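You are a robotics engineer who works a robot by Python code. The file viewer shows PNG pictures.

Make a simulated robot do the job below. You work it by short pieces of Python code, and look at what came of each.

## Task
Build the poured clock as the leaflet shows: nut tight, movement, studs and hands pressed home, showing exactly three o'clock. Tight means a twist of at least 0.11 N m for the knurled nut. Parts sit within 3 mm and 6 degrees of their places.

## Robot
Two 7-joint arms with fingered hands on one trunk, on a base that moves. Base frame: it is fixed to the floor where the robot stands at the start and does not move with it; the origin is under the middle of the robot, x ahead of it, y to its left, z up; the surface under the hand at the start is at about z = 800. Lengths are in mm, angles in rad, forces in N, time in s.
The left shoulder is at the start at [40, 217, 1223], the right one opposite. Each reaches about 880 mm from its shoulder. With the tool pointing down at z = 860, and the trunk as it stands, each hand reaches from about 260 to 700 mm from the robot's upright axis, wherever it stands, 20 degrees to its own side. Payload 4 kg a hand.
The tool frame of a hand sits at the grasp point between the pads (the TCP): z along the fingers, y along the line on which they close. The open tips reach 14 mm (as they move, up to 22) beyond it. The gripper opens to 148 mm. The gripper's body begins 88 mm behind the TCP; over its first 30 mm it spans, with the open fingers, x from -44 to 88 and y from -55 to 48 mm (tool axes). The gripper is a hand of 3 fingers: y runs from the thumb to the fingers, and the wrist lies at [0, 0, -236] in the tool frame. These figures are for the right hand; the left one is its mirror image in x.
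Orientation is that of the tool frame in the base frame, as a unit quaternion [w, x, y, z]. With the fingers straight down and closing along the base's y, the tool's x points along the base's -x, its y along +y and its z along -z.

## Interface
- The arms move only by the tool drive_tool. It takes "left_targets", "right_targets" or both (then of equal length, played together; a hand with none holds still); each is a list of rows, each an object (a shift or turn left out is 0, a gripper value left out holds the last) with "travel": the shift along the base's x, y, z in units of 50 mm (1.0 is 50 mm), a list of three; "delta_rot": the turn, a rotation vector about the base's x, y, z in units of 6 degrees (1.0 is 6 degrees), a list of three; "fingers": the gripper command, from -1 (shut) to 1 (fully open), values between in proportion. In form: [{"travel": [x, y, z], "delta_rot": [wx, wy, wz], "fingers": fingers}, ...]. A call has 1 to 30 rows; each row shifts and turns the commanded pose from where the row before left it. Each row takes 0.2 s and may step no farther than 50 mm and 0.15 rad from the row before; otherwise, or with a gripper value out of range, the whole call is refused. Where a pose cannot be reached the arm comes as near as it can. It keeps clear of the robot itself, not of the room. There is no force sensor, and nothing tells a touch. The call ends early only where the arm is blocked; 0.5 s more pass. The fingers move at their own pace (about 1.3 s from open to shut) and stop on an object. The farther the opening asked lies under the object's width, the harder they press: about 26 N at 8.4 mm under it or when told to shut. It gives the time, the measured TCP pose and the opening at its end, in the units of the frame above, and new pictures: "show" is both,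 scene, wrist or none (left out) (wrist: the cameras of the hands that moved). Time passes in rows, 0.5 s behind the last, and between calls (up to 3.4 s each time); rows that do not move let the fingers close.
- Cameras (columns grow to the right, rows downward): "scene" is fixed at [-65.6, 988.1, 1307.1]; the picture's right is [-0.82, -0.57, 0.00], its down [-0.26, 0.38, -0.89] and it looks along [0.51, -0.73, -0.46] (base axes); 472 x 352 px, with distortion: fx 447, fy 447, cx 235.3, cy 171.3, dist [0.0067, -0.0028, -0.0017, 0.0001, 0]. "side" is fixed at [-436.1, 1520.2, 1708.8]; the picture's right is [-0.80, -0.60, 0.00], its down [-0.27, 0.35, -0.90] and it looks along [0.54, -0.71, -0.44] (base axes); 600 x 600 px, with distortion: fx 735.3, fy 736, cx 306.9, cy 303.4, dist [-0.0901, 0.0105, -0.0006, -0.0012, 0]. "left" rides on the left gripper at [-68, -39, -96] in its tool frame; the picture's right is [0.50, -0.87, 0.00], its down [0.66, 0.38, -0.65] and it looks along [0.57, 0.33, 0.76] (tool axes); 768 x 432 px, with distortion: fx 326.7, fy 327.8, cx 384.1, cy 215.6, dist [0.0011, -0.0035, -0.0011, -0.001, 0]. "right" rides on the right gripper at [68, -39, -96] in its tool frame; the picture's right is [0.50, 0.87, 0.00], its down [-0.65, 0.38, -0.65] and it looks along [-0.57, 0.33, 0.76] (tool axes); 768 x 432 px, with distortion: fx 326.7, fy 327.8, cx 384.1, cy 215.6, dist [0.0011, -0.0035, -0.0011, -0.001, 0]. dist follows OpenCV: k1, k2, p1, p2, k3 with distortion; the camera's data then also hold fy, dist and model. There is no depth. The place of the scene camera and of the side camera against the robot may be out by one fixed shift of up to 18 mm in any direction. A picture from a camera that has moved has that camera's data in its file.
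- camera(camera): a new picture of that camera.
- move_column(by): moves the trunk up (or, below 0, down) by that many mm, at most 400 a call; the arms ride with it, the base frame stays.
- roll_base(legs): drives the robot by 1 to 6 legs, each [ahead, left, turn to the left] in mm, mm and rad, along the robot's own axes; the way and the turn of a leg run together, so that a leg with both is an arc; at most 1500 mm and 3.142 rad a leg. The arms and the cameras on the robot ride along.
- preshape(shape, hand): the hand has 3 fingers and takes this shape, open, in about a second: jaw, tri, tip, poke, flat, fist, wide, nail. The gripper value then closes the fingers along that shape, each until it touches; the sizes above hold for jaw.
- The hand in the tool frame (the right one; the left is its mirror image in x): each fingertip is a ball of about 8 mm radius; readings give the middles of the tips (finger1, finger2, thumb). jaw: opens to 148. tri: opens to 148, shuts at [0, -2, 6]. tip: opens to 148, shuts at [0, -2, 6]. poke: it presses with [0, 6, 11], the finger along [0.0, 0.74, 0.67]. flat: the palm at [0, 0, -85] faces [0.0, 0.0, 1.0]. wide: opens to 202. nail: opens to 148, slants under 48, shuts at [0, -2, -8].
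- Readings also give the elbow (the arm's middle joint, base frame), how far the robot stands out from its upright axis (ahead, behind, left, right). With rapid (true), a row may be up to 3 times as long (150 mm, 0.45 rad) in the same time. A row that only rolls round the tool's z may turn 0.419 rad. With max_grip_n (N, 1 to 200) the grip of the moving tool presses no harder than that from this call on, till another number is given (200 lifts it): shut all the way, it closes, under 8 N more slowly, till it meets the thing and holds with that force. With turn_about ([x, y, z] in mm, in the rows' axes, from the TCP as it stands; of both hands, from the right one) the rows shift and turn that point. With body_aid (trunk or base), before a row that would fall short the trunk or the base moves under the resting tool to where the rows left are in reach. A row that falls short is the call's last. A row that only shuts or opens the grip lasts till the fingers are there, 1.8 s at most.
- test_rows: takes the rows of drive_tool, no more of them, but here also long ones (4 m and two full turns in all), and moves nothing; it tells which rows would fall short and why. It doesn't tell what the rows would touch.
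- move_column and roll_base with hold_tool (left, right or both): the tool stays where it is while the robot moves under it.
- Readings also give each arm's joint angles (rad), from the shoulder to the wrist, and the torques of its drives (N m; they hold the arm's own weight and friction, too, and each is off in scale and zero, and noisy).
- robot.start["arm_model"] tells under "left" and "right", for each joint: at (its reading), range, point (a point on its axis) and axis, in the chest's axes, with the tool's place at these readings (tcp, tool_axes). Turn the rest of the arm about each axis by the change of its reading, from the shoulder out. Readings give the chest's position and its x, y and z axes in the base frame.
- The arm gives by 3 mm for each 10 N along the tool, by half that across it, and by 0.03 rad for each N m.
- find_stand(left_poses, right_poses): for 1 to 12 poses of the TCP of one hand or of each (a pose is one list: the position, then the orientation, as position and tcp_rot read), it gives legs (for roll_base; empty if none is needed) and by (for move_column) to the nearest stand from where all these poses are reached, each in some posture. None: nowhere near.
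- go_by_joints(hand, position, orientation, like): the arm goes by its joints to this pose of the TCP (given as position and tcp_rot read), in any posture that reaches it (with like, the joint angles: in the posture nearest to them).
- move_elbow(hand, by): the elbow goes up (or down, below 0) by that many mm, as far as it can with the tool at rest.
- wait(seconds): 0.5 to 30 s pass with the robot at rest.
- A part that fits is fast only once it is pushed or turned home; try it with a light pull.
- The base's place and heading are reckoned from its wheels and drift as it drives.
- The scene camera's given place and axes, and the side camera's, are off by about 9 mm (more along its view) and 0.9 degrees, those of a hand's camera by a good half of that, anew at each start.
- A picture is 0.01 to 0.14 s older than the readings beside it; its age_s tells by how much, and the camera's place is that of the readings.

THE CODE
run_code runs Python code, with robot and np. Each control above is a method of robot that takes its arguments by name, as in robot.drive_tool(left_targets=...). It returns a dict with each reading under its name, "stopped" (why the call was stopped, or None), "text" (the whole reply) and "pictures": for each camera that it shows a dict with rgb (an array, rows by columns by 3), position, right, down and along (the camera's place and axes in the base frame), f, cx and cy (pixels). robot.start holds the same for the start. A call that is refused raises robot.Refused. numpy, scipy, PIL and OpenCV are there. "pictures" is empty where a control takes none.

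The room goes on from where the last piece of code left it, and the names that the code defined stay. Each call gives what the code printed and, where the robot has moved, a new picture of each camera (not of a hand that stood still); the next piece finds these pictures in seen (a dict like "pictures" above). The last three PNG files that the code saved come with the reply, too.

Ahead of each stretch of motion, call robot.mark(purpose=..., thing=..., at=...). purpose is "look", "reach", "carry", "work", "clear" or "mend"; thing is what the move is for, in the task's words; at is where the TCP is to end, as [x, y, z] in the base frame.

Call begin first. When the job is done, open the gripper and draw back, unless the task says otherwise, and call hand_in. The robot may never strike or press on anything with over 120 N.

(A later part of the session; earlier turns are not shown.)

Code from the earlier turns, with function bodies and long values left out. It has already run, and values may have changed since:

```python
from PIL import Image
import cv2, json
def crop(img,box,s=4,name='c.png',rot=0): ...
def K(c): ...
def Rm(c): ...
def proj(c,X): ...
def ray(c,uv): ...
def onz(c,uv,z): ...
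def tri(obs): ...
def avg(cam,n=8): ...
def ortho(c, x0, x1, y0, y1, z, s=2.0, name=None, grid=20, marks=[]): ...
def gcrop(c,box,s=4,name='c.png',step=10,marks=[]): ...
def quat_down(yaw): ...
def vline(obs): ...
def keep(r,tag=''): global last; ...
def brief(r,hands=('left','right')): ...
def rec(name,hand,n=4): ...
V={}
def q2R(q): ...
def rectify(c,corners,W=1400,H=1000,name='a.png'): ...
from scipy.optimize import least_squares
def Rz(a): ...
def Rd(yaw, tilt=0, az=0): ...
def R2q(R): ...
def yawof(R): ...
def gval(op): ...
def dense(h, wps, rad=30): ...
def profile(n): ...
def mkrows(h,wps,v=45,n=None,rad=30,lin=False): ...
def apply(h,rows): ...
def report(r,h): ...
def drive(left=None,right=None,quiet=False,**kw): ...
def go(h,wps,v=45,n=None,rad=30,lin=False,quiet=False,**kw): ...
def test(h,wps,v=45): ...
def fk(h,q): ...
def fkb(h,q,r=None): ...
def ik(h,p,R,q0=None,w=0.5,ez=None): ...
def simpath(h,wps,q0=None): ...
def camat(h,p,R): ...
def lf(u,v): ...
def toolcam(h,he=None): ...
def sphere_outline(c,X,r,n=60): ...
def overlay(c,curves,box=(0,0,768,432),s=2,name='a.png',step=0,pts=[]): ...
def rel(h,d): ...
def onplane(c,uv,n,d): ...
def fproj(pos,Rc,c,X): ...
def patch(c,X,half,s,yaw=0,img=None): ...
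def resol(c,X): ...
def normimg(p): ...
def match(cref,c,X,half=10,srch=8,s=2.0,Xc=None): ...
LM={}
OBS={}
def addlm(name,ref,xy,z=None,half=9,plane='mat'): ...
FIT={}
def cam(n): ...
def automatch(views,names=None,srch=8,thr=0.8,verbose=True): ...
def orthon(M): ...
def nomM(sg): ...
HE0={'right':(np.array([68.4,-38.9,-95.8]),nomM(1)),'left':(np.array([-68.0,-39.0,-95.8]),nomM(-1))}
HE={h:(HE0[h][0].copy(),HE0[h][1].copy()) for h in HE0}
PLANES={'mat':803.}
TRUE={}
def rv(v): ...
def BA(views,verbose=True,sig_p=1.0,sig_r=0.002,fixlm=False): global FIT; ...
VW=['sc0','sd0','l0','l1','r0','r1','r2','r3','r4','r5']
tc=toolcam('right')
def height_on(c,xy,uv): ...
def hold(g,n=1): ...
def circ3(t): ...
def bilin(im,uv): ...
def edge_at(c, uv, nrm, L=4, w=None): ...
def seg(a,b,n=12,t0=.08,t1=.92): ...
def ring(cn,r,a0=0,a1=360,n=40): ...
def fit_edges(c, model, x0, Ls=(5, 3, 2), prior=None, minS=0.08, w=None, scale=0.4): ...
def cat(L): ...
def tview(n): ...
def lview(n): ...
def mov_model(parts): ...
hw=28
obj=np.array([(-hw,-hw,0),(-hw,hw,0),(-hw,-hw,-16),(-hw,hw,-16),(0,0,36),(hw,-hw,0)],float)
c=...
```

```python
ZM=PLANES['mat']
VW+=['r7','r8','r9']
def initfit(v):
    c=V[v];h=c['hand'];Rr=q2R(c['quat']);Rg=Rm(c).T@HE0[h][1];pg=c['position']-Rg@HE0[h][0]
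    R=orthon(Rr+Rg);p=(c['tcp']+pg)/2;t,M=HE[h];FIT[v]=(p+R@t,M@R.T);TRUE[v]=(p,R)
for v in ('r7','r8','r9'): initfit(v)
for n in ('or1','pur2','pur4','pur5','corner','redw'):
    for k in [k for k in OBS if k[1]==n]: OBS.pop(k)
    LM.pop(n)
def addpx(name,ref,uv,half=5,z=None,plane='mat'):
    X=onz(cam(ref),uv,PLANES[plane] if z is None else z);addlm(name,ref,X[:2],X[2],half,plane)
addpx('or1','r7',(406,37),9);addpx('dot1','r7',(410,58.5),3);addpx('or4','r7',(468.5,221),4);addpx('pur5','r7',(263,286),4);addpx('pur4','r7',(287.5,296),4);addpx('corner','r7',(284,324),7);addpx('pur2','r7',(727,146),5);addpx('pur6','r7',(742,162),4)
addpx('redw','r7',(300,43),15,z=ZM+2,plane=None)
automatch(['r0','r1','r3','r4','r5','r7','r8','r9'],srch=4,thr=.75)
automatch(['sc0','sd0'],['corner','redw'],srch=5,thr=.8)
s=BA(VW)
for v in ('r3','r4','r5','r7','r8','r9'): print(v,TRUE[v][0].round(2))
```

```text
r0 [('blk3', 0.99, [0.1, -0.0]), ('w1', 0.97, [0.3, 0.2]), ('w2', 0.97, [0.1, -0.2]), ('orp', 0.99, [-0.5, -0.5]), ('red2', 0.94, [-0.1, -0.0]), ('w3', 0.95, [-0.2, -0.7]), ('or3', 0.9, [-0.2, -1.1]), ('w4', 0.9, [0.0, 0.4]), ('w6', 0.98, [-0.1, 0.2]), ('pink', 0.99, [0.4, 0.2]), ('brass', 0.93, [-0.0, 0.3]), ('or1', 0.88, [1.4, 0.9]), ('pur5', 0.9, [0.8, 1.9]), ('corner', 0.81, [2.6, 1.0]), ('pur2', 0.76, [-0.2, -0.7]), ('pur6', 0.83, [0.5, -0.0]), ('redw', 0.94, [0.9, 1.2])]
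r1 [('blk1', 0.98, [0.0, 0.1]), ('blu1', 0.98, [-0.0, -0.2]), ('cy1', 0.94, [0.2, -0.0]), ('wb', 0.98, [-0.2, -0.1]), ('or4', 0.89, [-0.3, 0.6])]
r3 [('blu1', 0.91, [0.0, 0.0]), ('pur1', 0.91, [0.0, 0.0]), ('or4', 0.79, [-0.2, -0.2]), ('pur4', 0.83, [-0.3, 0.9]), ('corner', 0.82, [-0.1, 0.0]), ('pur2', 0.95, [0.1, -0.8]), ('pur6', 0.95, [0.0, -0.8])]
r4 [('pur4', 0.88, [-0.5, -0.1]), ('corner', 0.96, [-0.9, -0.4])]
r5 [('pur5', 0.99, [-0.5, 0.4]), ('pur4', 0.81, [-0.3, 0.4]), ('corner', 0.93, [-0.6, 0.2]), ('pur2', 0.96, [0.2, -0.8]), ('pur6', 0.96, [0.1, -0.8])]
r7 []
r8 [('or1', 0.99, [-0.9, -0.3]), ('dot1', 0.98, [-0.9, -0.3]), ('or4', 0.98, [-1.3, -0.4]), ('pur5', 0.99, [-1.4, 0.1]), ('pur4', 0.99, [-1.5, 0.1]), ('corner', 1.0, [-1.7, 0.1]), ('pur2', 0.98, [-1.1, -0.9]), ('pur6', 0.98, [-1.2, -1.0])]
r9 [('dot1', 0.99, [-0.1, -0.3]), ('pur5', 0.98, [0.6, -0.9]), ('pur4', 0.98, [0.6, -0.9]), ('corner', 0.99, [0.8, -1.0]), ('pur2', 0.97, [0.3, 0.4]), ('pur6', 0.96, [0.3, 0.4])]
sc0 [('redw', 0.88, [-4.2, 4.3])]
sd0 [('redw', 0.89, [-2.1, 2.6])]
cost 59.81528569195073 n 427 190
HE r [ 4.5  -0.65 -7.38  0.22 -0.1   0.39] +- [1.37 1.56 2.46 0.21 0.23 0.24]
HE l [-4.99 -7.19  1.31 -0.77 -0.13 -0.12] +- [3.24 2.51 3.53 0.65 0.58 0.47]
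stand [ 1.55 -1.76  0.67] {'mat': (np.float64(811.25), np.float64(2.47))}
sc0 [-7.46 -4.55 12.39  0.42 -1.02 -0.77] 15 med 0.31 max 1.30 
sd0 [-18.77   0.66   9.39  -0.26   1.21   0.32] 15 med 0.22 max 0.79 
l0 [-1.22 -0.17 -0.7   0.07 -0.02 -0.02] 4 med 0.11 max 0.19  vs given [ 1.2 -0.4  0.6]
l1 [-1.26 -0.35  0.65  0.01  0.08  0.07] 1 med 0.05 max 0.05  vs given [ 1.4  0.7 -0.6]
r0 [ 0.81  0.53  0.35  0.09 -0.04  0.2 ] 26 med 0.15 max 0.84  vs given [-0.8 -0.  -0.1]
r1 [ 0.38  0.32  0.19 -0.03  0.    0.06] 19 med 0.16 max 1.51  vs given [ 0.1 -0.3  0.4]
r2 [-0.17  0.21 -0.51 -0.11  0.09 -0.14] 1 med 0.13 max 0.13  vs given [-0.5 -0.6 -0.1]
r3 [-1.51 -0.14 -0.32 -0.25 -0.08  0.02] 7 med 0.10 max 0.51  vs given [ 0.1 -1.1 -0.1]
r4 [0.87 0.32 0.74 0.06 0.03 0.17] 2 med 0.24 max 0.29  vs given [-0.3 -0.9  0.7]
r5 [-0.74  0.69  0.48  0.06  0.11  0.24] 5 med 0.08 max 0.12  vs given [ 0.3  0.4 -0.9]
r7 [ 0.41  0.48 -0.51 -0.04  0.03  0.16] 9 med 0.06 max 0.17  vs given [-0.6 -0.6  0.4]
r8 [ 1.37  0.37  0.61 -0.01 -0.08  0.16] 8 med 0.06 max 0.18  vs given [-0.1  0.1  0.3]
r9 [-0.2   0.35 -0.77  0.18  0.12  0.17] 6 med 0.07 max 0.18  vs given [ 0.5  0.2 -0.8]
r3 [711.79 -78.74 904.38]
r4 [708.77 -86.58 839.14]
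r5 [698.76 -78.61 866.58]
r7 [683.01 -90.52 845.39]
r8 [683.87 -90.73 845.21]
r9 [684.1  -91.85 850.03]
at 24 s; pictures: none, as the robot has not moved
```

```python
ZM=PLANES['mat']
def fit_multi(items,x0,Ls=(5,3,2),prior=None,minS=0.08,scale=0.4):
    x=np.array(x0,float)
    for L in Ls:
        D=[]
        for c,model in items:
            pos=np.array(c['position']);Rc=Rm(c)
            P_,T_=model(x);uv=fproj(pos,Rc,c,P_);tg=fproj(pos,Rc,c,P_+.1*T_)-uv;tg/=np.linalg.norm(tg,axis=1,keepdims=True);nr=np.c_[-tg[:,1],tg[:,0]]
            off,S=edge_at(c,uv,nr,L);H,W=c['rgb'].shape[:2]
            ok=(S>minS)&(uv[:,0]>2)&(uv[:,1]>2)&(uv[:,0]<W-3)&(uv[:,1]<H-3)
            D.append((c,model,pos,Rc,uv+nr*off[:,None],nr,ok))
        def f(x):
            e=np.concatenate([((fproj(pos,Rc,c,model(x)[0])-tgt)*nr).sum(1)[ok]/scale for c,model,pos,Rc,tgt,nr,ok in D])
            return e if prior is None else np.r_[e,(x-np.array(x0))/np.array(prior)]
        s=least_squares(f,x,loss='cauchy');x=s.x
    n=sum(d[-1].sum() for d in D);e=s.fun[:n]*scale
    return x,dict(n=int(n),med=float(np.median(np.abs(e))),inl=float((np.abs(e)<.8).mean()),sd=np.sqrt(np.diag(np.linalg.pinv(s.jac.T@s.jac))),cur=[(fproj(pos,Rc,c,model(x)[0]),tgt[ok]) for c,model,pos,Rc,tgt,nr,ok in D])
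def boxparts(hw,H,far,L,Rr):
    return cat([seg((-hw,-hw,0),(-hw,hw,0)),seg((hw,-hw,H),(hw,hw,H),10,*far),seg((-hw,-hw,0),(-hw,-hw,H),4,.2,.8),seg((-hw,hw,0),(-hw,hw,H),4,.2,.8)]+[seg((-hw,-hw,H),(hw,-hw,H),5,*a) for a in L]+[seg((-hw,hw,H),(hw,hw,H),5,*a) for a in Rr])
def flatm(far,L,Rr):
    def m(x):
        P_,T_=boxparts(x[3],x[4],far,L,Rr);R=Rz(x[2]);return P_@R.T+[x[0],x[1],ZM],T_@R.T
    return m
x,i=fit_multi([(cam('r7'),flatm((.05,.95),[(.7,.95)],[(.55,.95)])),(cam('r5'),flatm((.5,.95),[(.05,.3)],[(.05,.95)]))],[683.5,-90.3,-8,28,16.5],Ls=(5,3,2))
print(x.round(2),i['med'],i['inl'],i['sd'].round(2));MV=x
ims=[overlay(V['r7'],i['cur'][0],(280,80,480,240),5,None,20),overlay(V['r5'],i['cur'][1],(250,35,450,195),5,None,20)]
Image.fromarray(np.vstack(ims)).save('a.png')
def tiltm(x):
    P_,T_=cat([boxparts(MV[3],MV[4],(.02,.1),[(.05,.3)],[(.05,.3)]),seg((MV[3],-MV[3],MV[4]),(MV[3],MV[3],MV[4]),5,.75,.95)]);R=Rz(x[5])@rv(np.radians([x[3],x[4],0]));return P_@R.T+x[:3],T_@R.T
x,i=fit_multi([(cam('r9'),tiltm)],[686,-94,ZM+1,0,-3,-9],Ls=(6,4,2))
print(x.round(2),i['med'],i['inl'],i['sd'].round(2),ZM)
overlay(V['r9'],i['cur'][0],(280,80,480,240),6,'b.png',20)
```

```text
[680.98 -88.39  -7.97  27.52  19.09] 0.1415756665197609 0.95 [0.08 0.05 0.12 0.06 0.2 ]
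[ 6.8308e+02 -9.2510e+01  8.1411e+02  6.6000e-01 -2.7000e+00 -9.1000e+00] 0.1234573789504163 0.8974358974358975 [0.13 0.21 0.19 0.58 0.57 0.3 ] 811.250070927597
at 24 s; pictures: a.png, b.png
```

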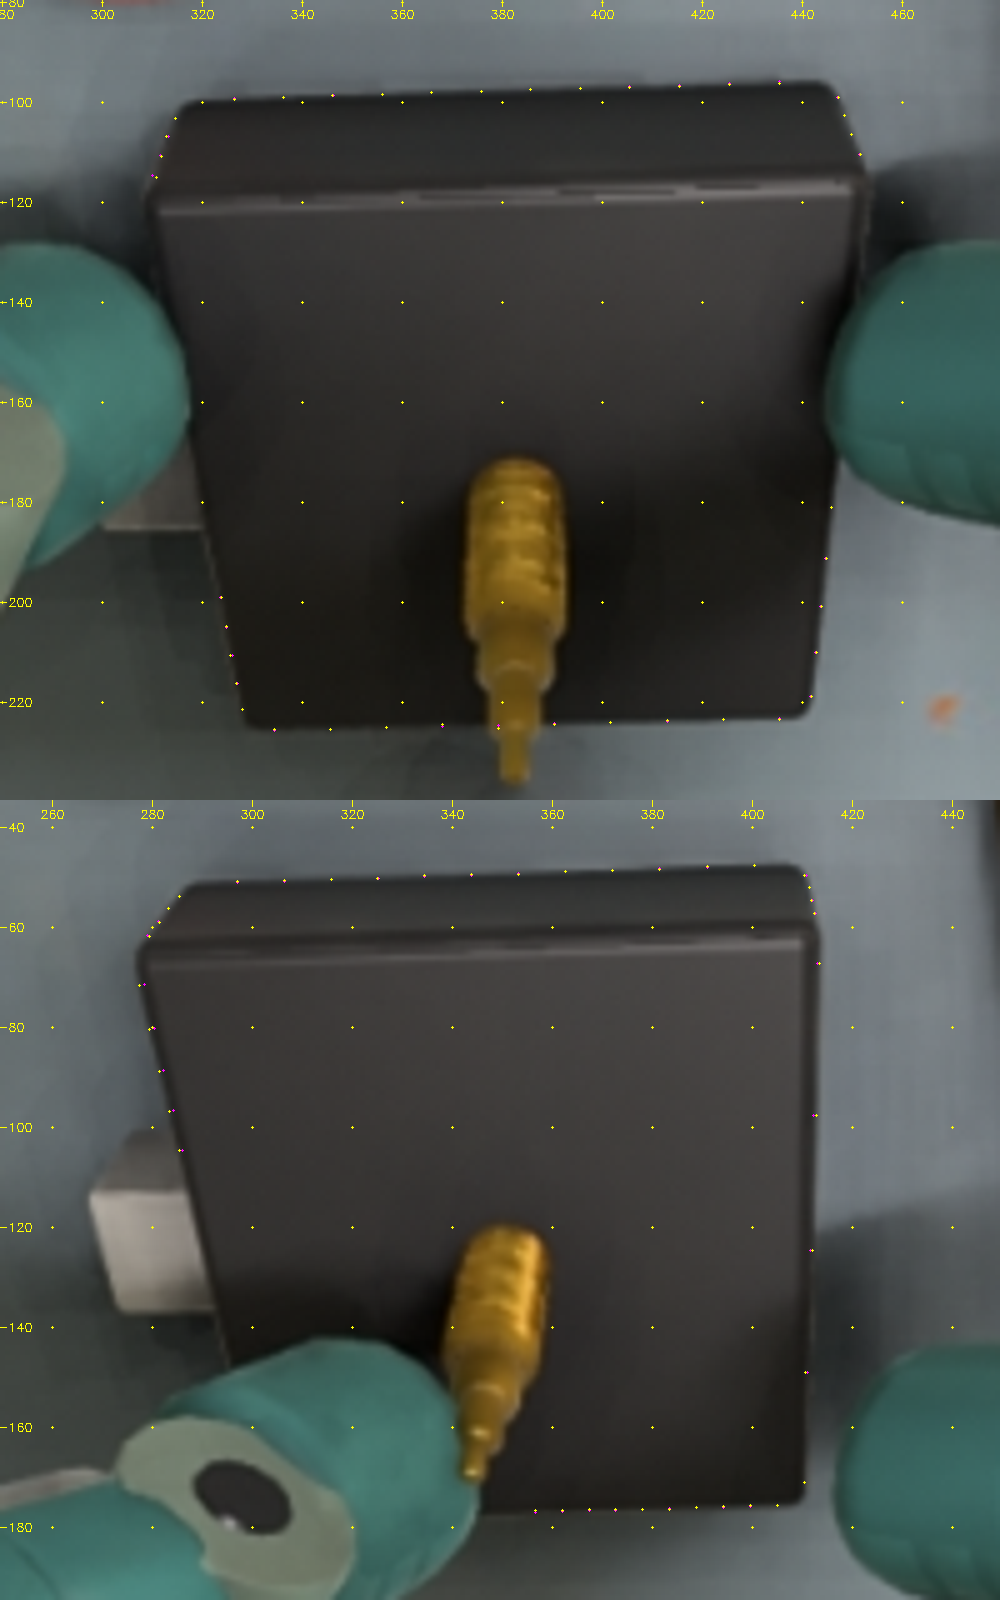

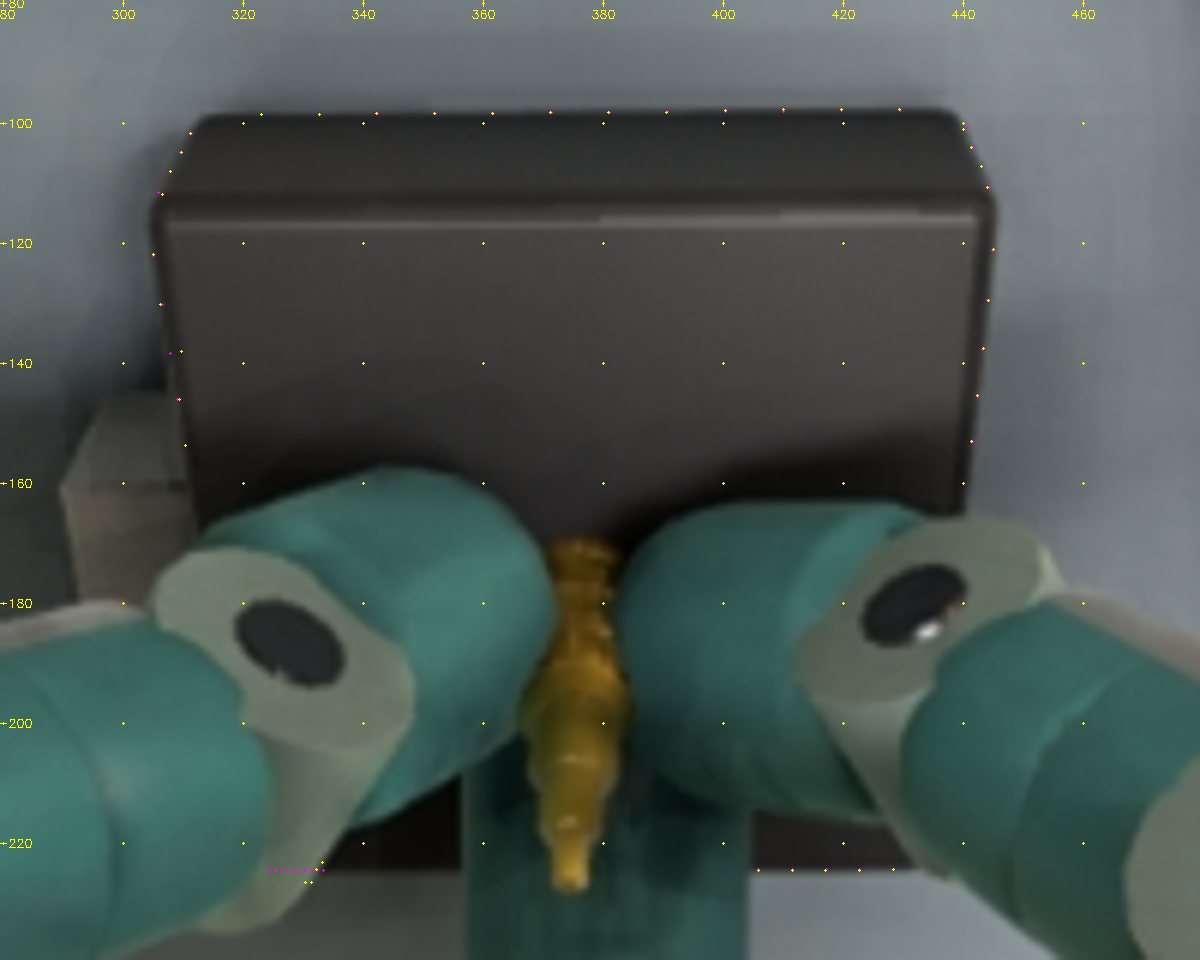

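```python
ims=[gcrop(V['r0'],(450,120,570,220),8,None,10),gcrop(V['r1'],(285,0,405,135),8,None,10)]
Image.fromarray(ims[0]).save('a.png');Image.fromarray(ims[1]).save('b.png')
ims=[ortho(cam(k),390,610,140,350,826,3.5,None,20) for k in ('r0','r1','sc0','sd0')]
Image.fromarray(np.vstack([np.hstack(ims[:2]),np.hstack(ims[2:])])).save('c.png')
```

```text
at 24 s; pictures: a.png, b.png, c.png
```

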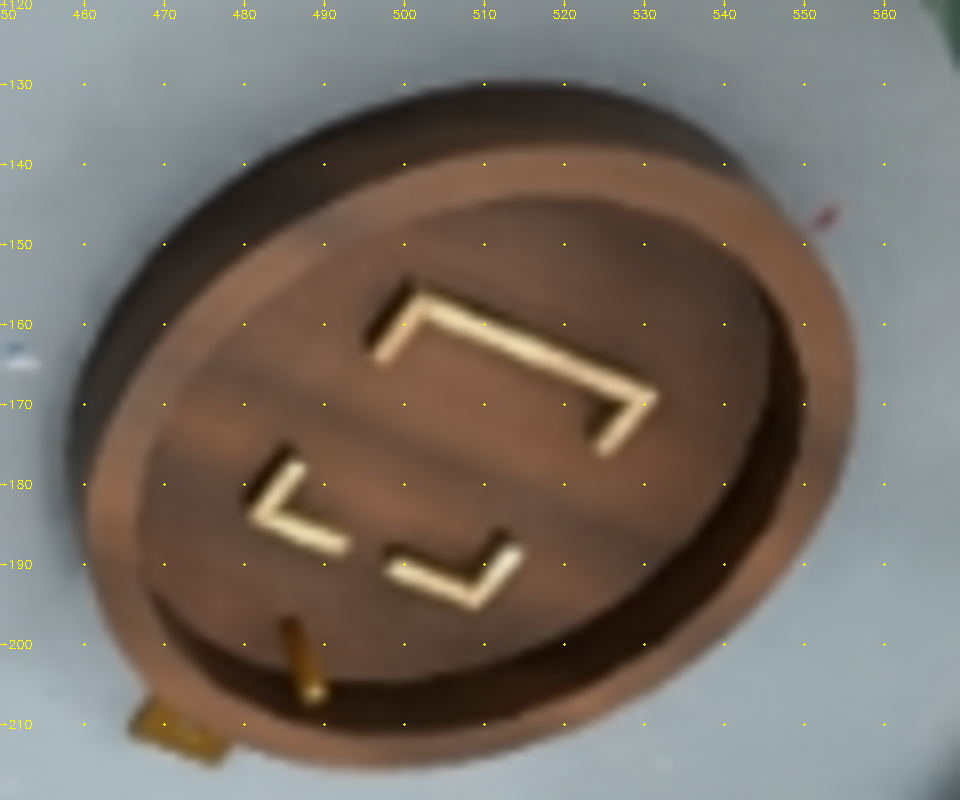

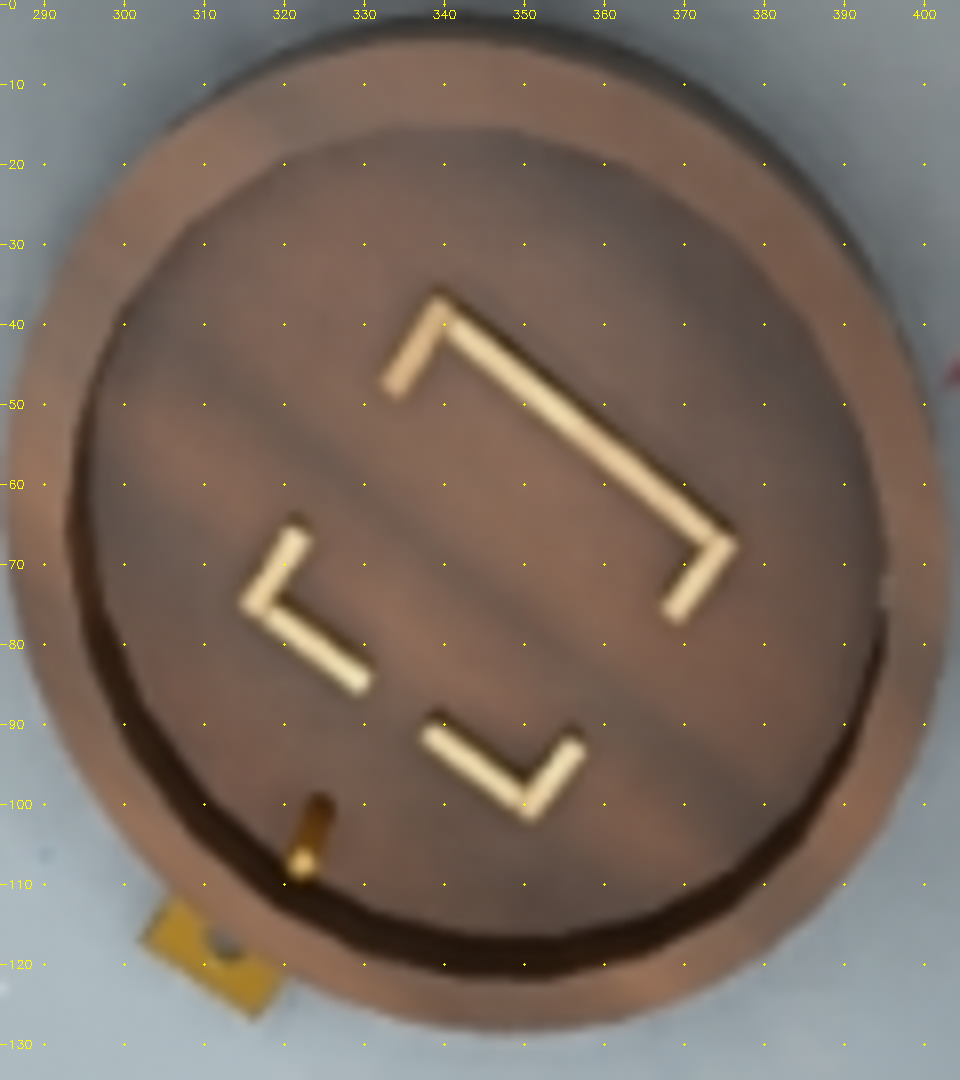

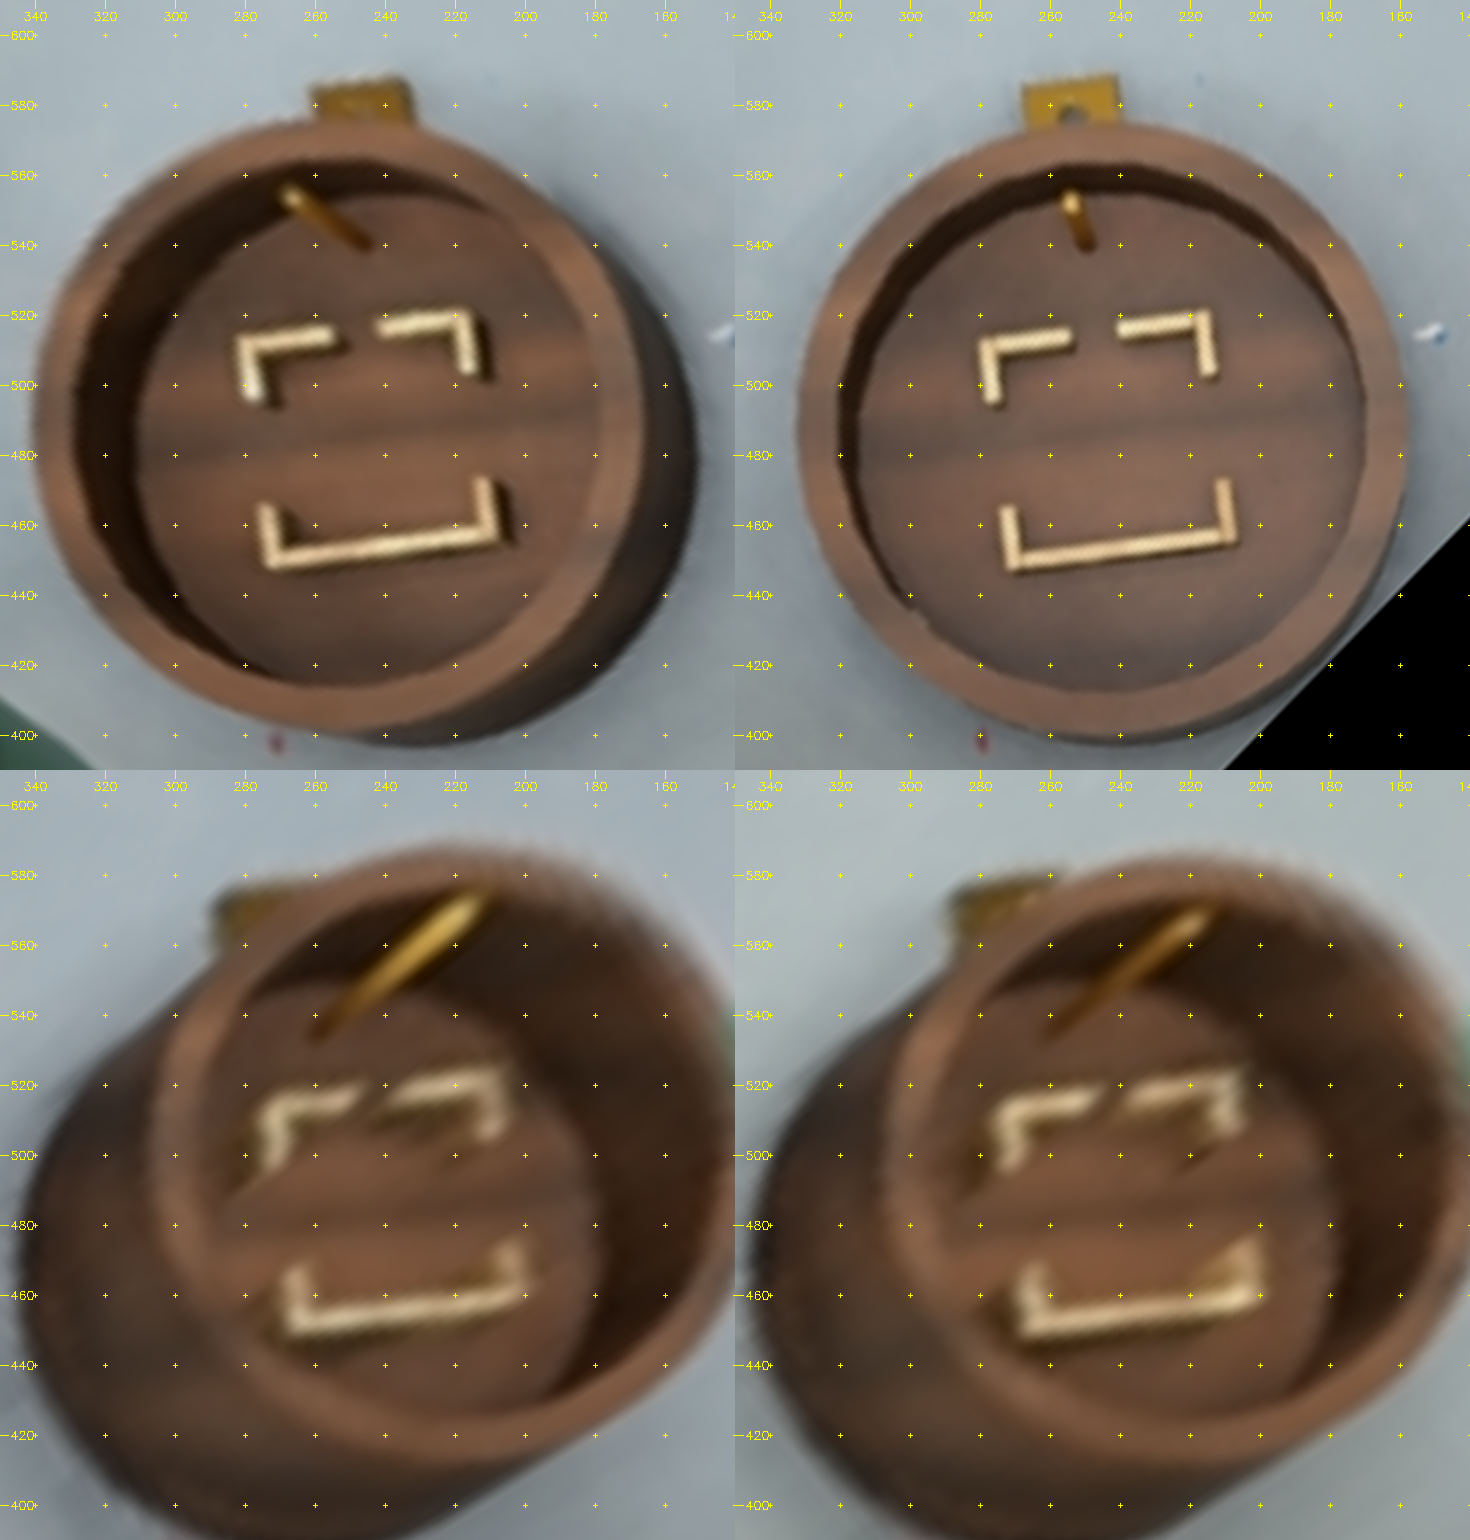

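```python
OFF={'right':np.array([-2.2,4.8,0.]),'left':np.zeros(3)}   # true - commanded
def W(h,p): return np.array(p,float)-OFF[h]
robot.mark(purpose='carry',thing='movement',at=[482,243,893])
wp=[(rel('right',[0,0,55]),Rd(-36)),(W('right',[520,180,915]),Rd(55)),(W('right',[482,243,893]),Rd(66))]
test('right',wp)
r=go('right',wp,v=38)
c=rec('r10','right',4);initfit('r10')
ortho(cam('r10'),380,610,130,380,829,4,'a.png',20)
```

```text
17 every row is in reach
right fingertips at the last pose, as now bent (base frame): [[474.0, 239.0, 888.0], [481.0, 247.0, 889.0], [493.0, 238.0, 888.0]]
right t 28.8 stop None pos [480.9 242.6 893.1] err [-3.3  4.4  0.1] roterr deg [-0.22  0.13 -0.08] yaw 65.9 open 8.4 
   tips [[7.2, 3.7, 5.8], [-3.9, 1.8, 4.1], [-0.3, -13.1, 4.6]] q [1.751, 0.353, -2.15, 1.819, -1.862, 1.229, 1.756] elbow [468.7, 12.5, 1271.0] 
   tau [17.58, -0.79, 6.23, -1.19, 0.02, -0.01, 0.25] chest [16.3, 205.1, 1225.3]
at 29 s; pictures: scene, right, side, a.png
```

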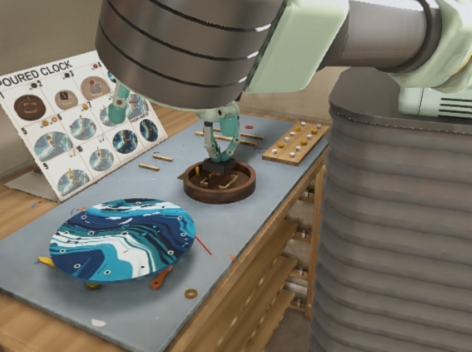

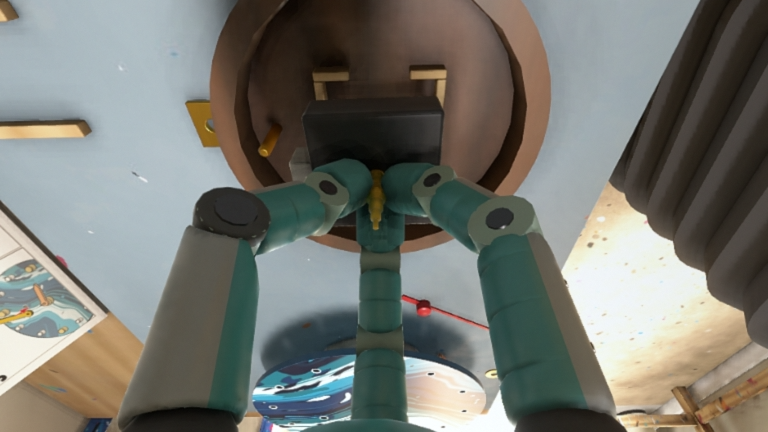

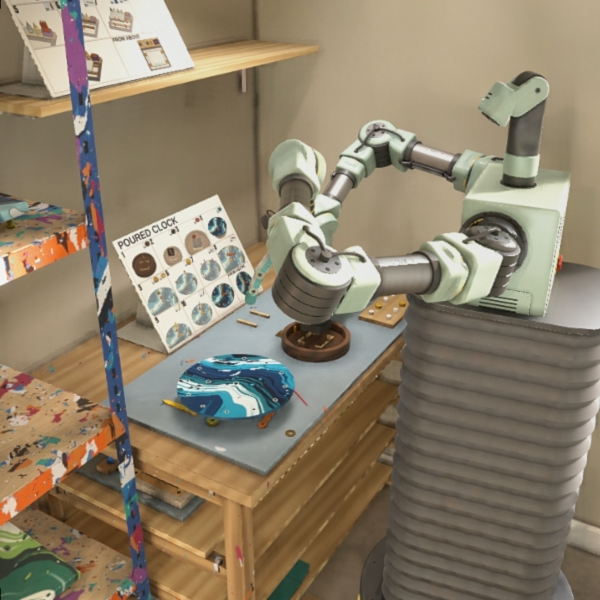

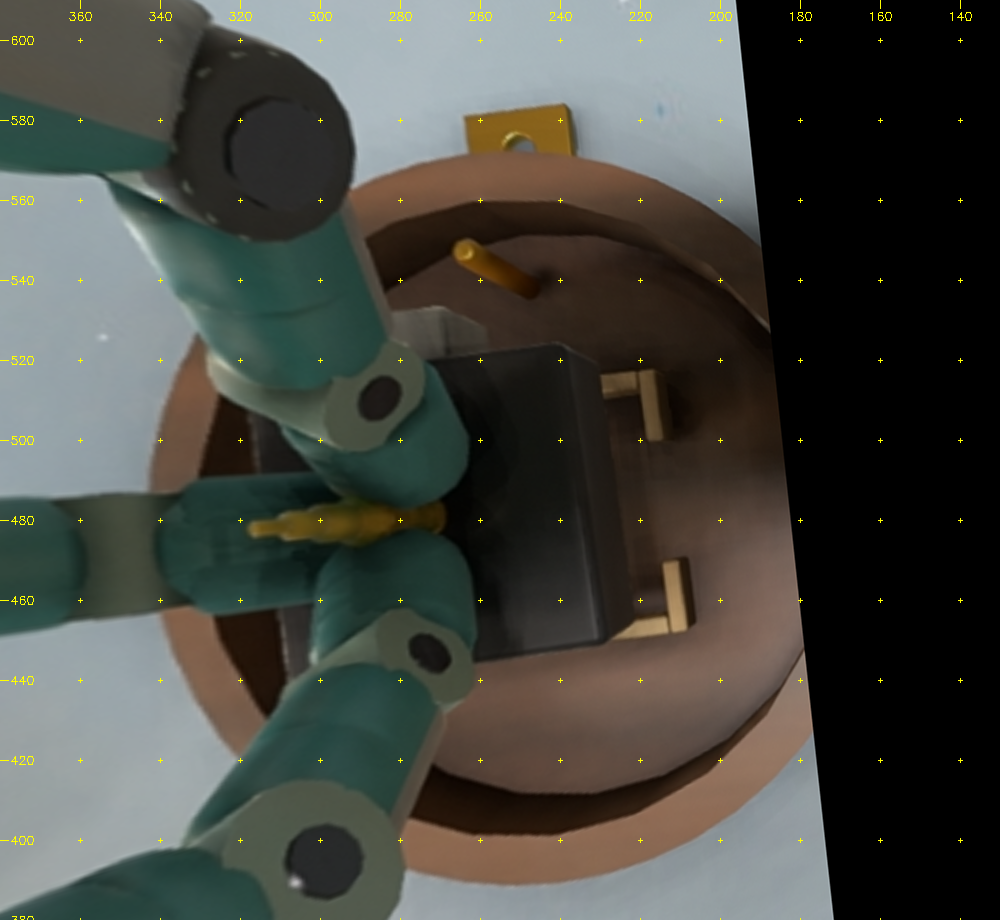

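```python
VW+=['r10']
automatch(['r10'],srch=6,thr=.75)
s=BA(VW,verbose=2)
gcrop(V['r10'],(280,50,480,240),7,'a.png',10)
gcrop(V['r10'],(160,0,580,270),3.5,'b.png',20)
```

```text
r10 [('w2', 0.96, [-2.0, 2.6]), ('w3', 0.95, [-1.3, 2.8]), ('w6', 0.95, [-2.9, 1.6]), ('pink', 0.91, [-1.5, 3.1])]
cost 64.62396277359304 n 447 196
HE r [ 5.93 -2.07 -7.45  0.16 -0.33  0.4 ] +- [0.67 0.87 2.32 0.18 0.2  0.22]
HE l [-2.95 -7.75  1.54 -0.61 -0.29 -0.06] +- [3.   2.14 3.5  0.64 0.57 0.47]
stand [ 2.38 -1.57  0.72] {'mat': (np.float64(811.97), np.float64(2.34))}
r9 [-0.17  0.31 -0.68  0.17  0.11  0.19] 6 med 0.06 max 0.19  vs given [ 0.5  0.1 -0.7]
r10 [ 0.96  0.79 -0.54  0.04 -0.01 -0.14] 4 med 0.11 max 0.14  vs given [-0.4 -1.3  0.1]
at 29 s; pictures: a.png, b.png
```

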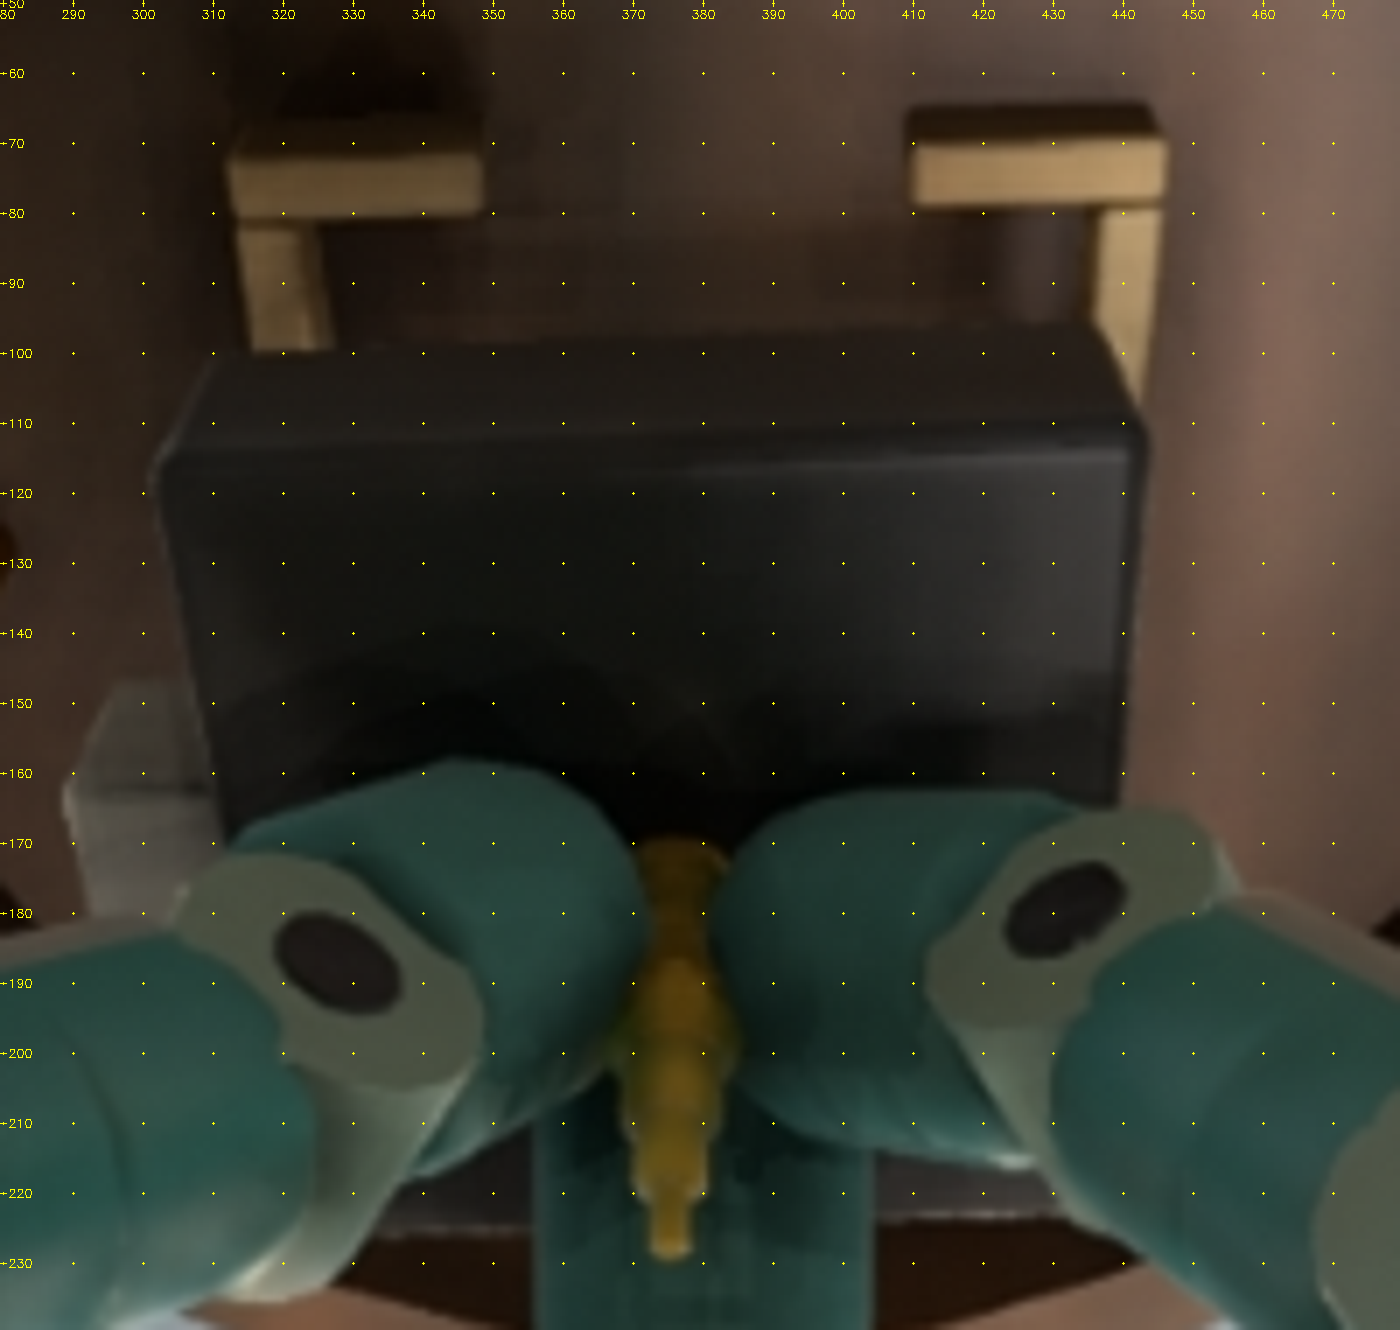

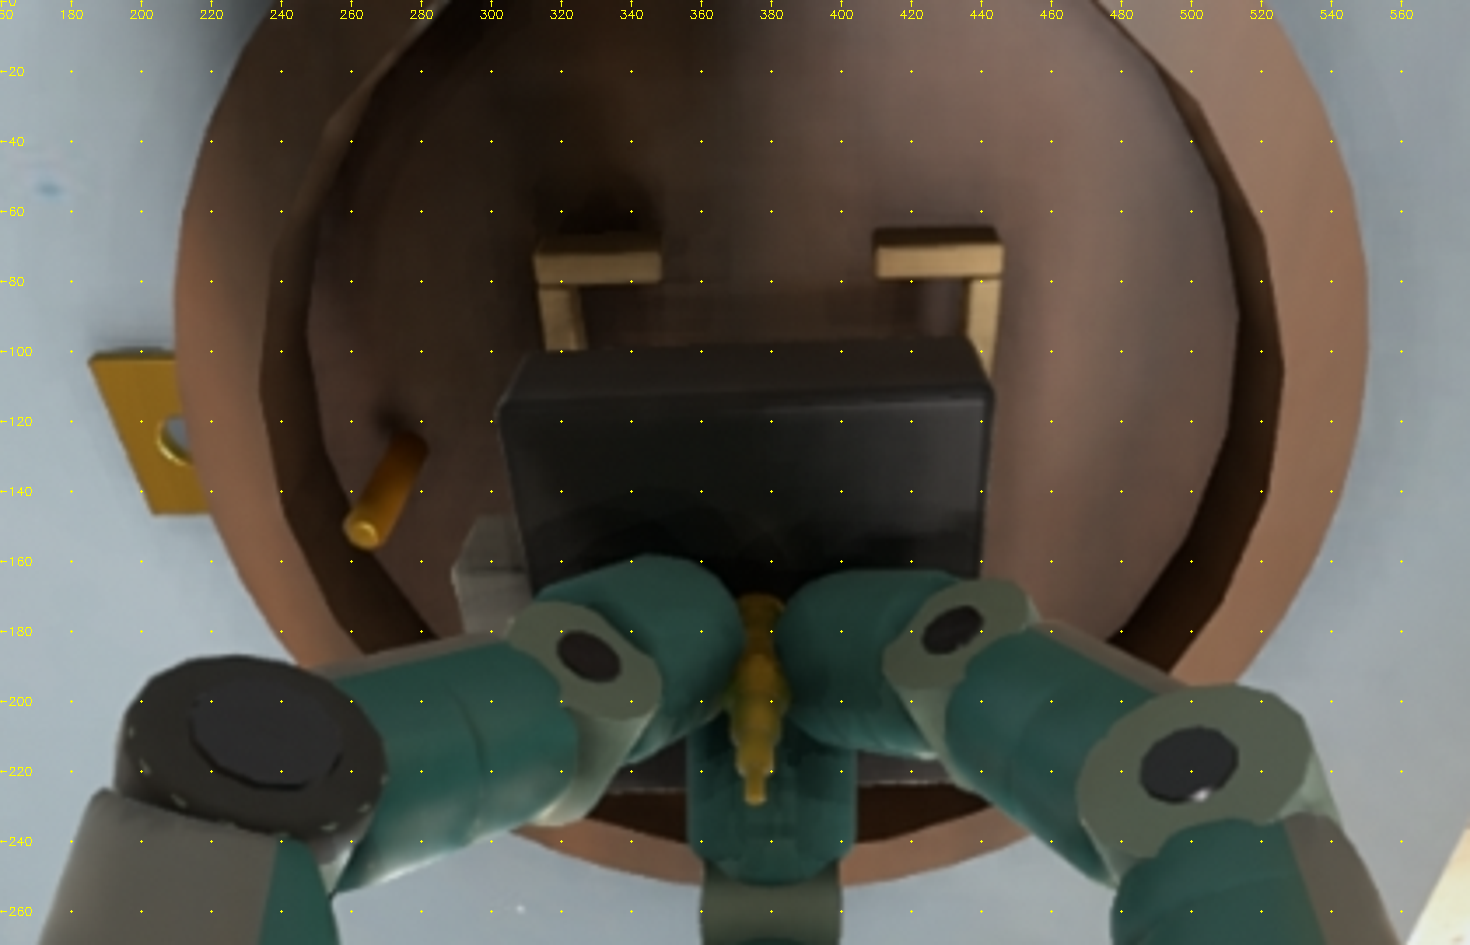

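```python
ZM=PLANES['mat']
# base frame: u = towards 12, v = towards 9
def base_model(view):
    def m(x):
        cx,cy,th,zr,Ro,zb,ho,hi=x[:8];R=Rz(th);L=[]
        if view=='r10':
            L+=[ring((0,0,zr),Ro,-50,20,18),ring((0,0,zr),Ro,150,230,18),ring((0,0,zr),Ro,72,80,3),ring((0,0,zr),Ro,102,110,3)]
            for sg in (1,-1):
                L+=[seg((sg*17,-ho,zb),(sg*31,-ho,zb),5),seg((sg*17,-hi,zb),(sg*26,-hi,zb),5),seg((sg*ho,-31,zb),(sg*ho,-20,zb),5)]
            L+=[seg((-hi,-27,zb),(-hi,-20,zb),4)]
        elif view=='r1': L+=[ring((0,0,zr),Ro,-80,120,40)]
        elif view=='r0': L+=[ring((0,0,zr),Ro,15,130,25),ring((0,0,zr),Ro,-160,-70,20),ring((0,0,ZM),Ro,-170,-80,20)]
        elif view in('sc0','sd0'): L+=[ring((0,0,zr),Ro,-130,0,20),ring((0,0,ZM),Ro,70,190,20)]
        P_,T_=cat(L);return P_@R.T+[cx,cy,0],T_@R.T
    return m
vs=['r10','r1','r0','sc0','sd0']
x,i=fit_multi([(cam(v),base_model(v)) for v in vs],[483.5,243.5,6.9,843,85,829.5,33,28.5],Ls=(4,2.5,1.5),minS=.06)
print(x.round(2),i['med'],i['inl'],i['sd'].round(2));BS=x
overlay(V['r10'],i['cur'][0],(160,0,580,270),3.5,'a.png',20)
print('pin',tri([(cam('r10'),(264,151.5)),(cam('r1'),(322.3,107.3)),(cam('r0'),(488.8,206))]))
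c=cam('r10')
def tiltm(x):
    hw,H=MV[3],MV[4]
    P_,T_=cat([seg((-hw,-hw,0),(-hw,hw,0),12,.15,.9),seg((-hw,-hw,0),(-hw,-hw,H),4,.2,.8),seg((-hw,hw,0),(-hw,hw,H),4,.2,.8),seg((-hw,-hw,H),(hw,-hw,H),6,.05,.3),seg((-hw,hw,H),(hw,hw,H),6,.05,.3),seg((hw,-hw,H),(hw,hw,H),5,.75,.9),seg((hw,-hw,H),(hw,hw,H),5,.12,.28)]);R=Rz(x[5])@rv(np.radians([x[3],x[4],0]));return P_@R.T+x[:3],T_@R.T
p,R=TRUE['r10']
x,i=fit_multi([(c,tiltm)],[p[0]+2,p[1]-1,p[2]-36,0,-2,98],Ls=(6,4,2),minS=.04)
print(x.round(2),i['med'],i['inl'],i['sd'].round(2),p);CS=x
Rm_=Rz(x[5])@rv(np.radians([x[3],x[4],0]))
overlay(V['r10'],i['cur'][0],(280,80,480,240),6,'b.png',20,pts=proj(c,x[:3]+np.array([[0,0,20],[0,0,53]])@Rm_.T))
```

```text
[481.51 242.1    7.49 841.31  84.71 829.96  32.84  28.58] 0.2043000261278448 0.9575289575289575 [0.04 0.1  0.11 0.18 0.09 0.26 0.07 0.08]
pin (array([540.84761925, 249.70188879, 847.04753505]), [0.3, 0.2, 0.2])
[ 4.8382e+02  2.4044e+02  8.5727e+02 -6.8000e-01 -4.4200e+00  9.8120e+01] 0.21244293494487992 0.9047619047619048 [0.29 0.13 0.17 0.74 0.51 0.46] [481.85729153 243.39190066 892.55603252]
at 29 s; pictures: a.png, b.png
```

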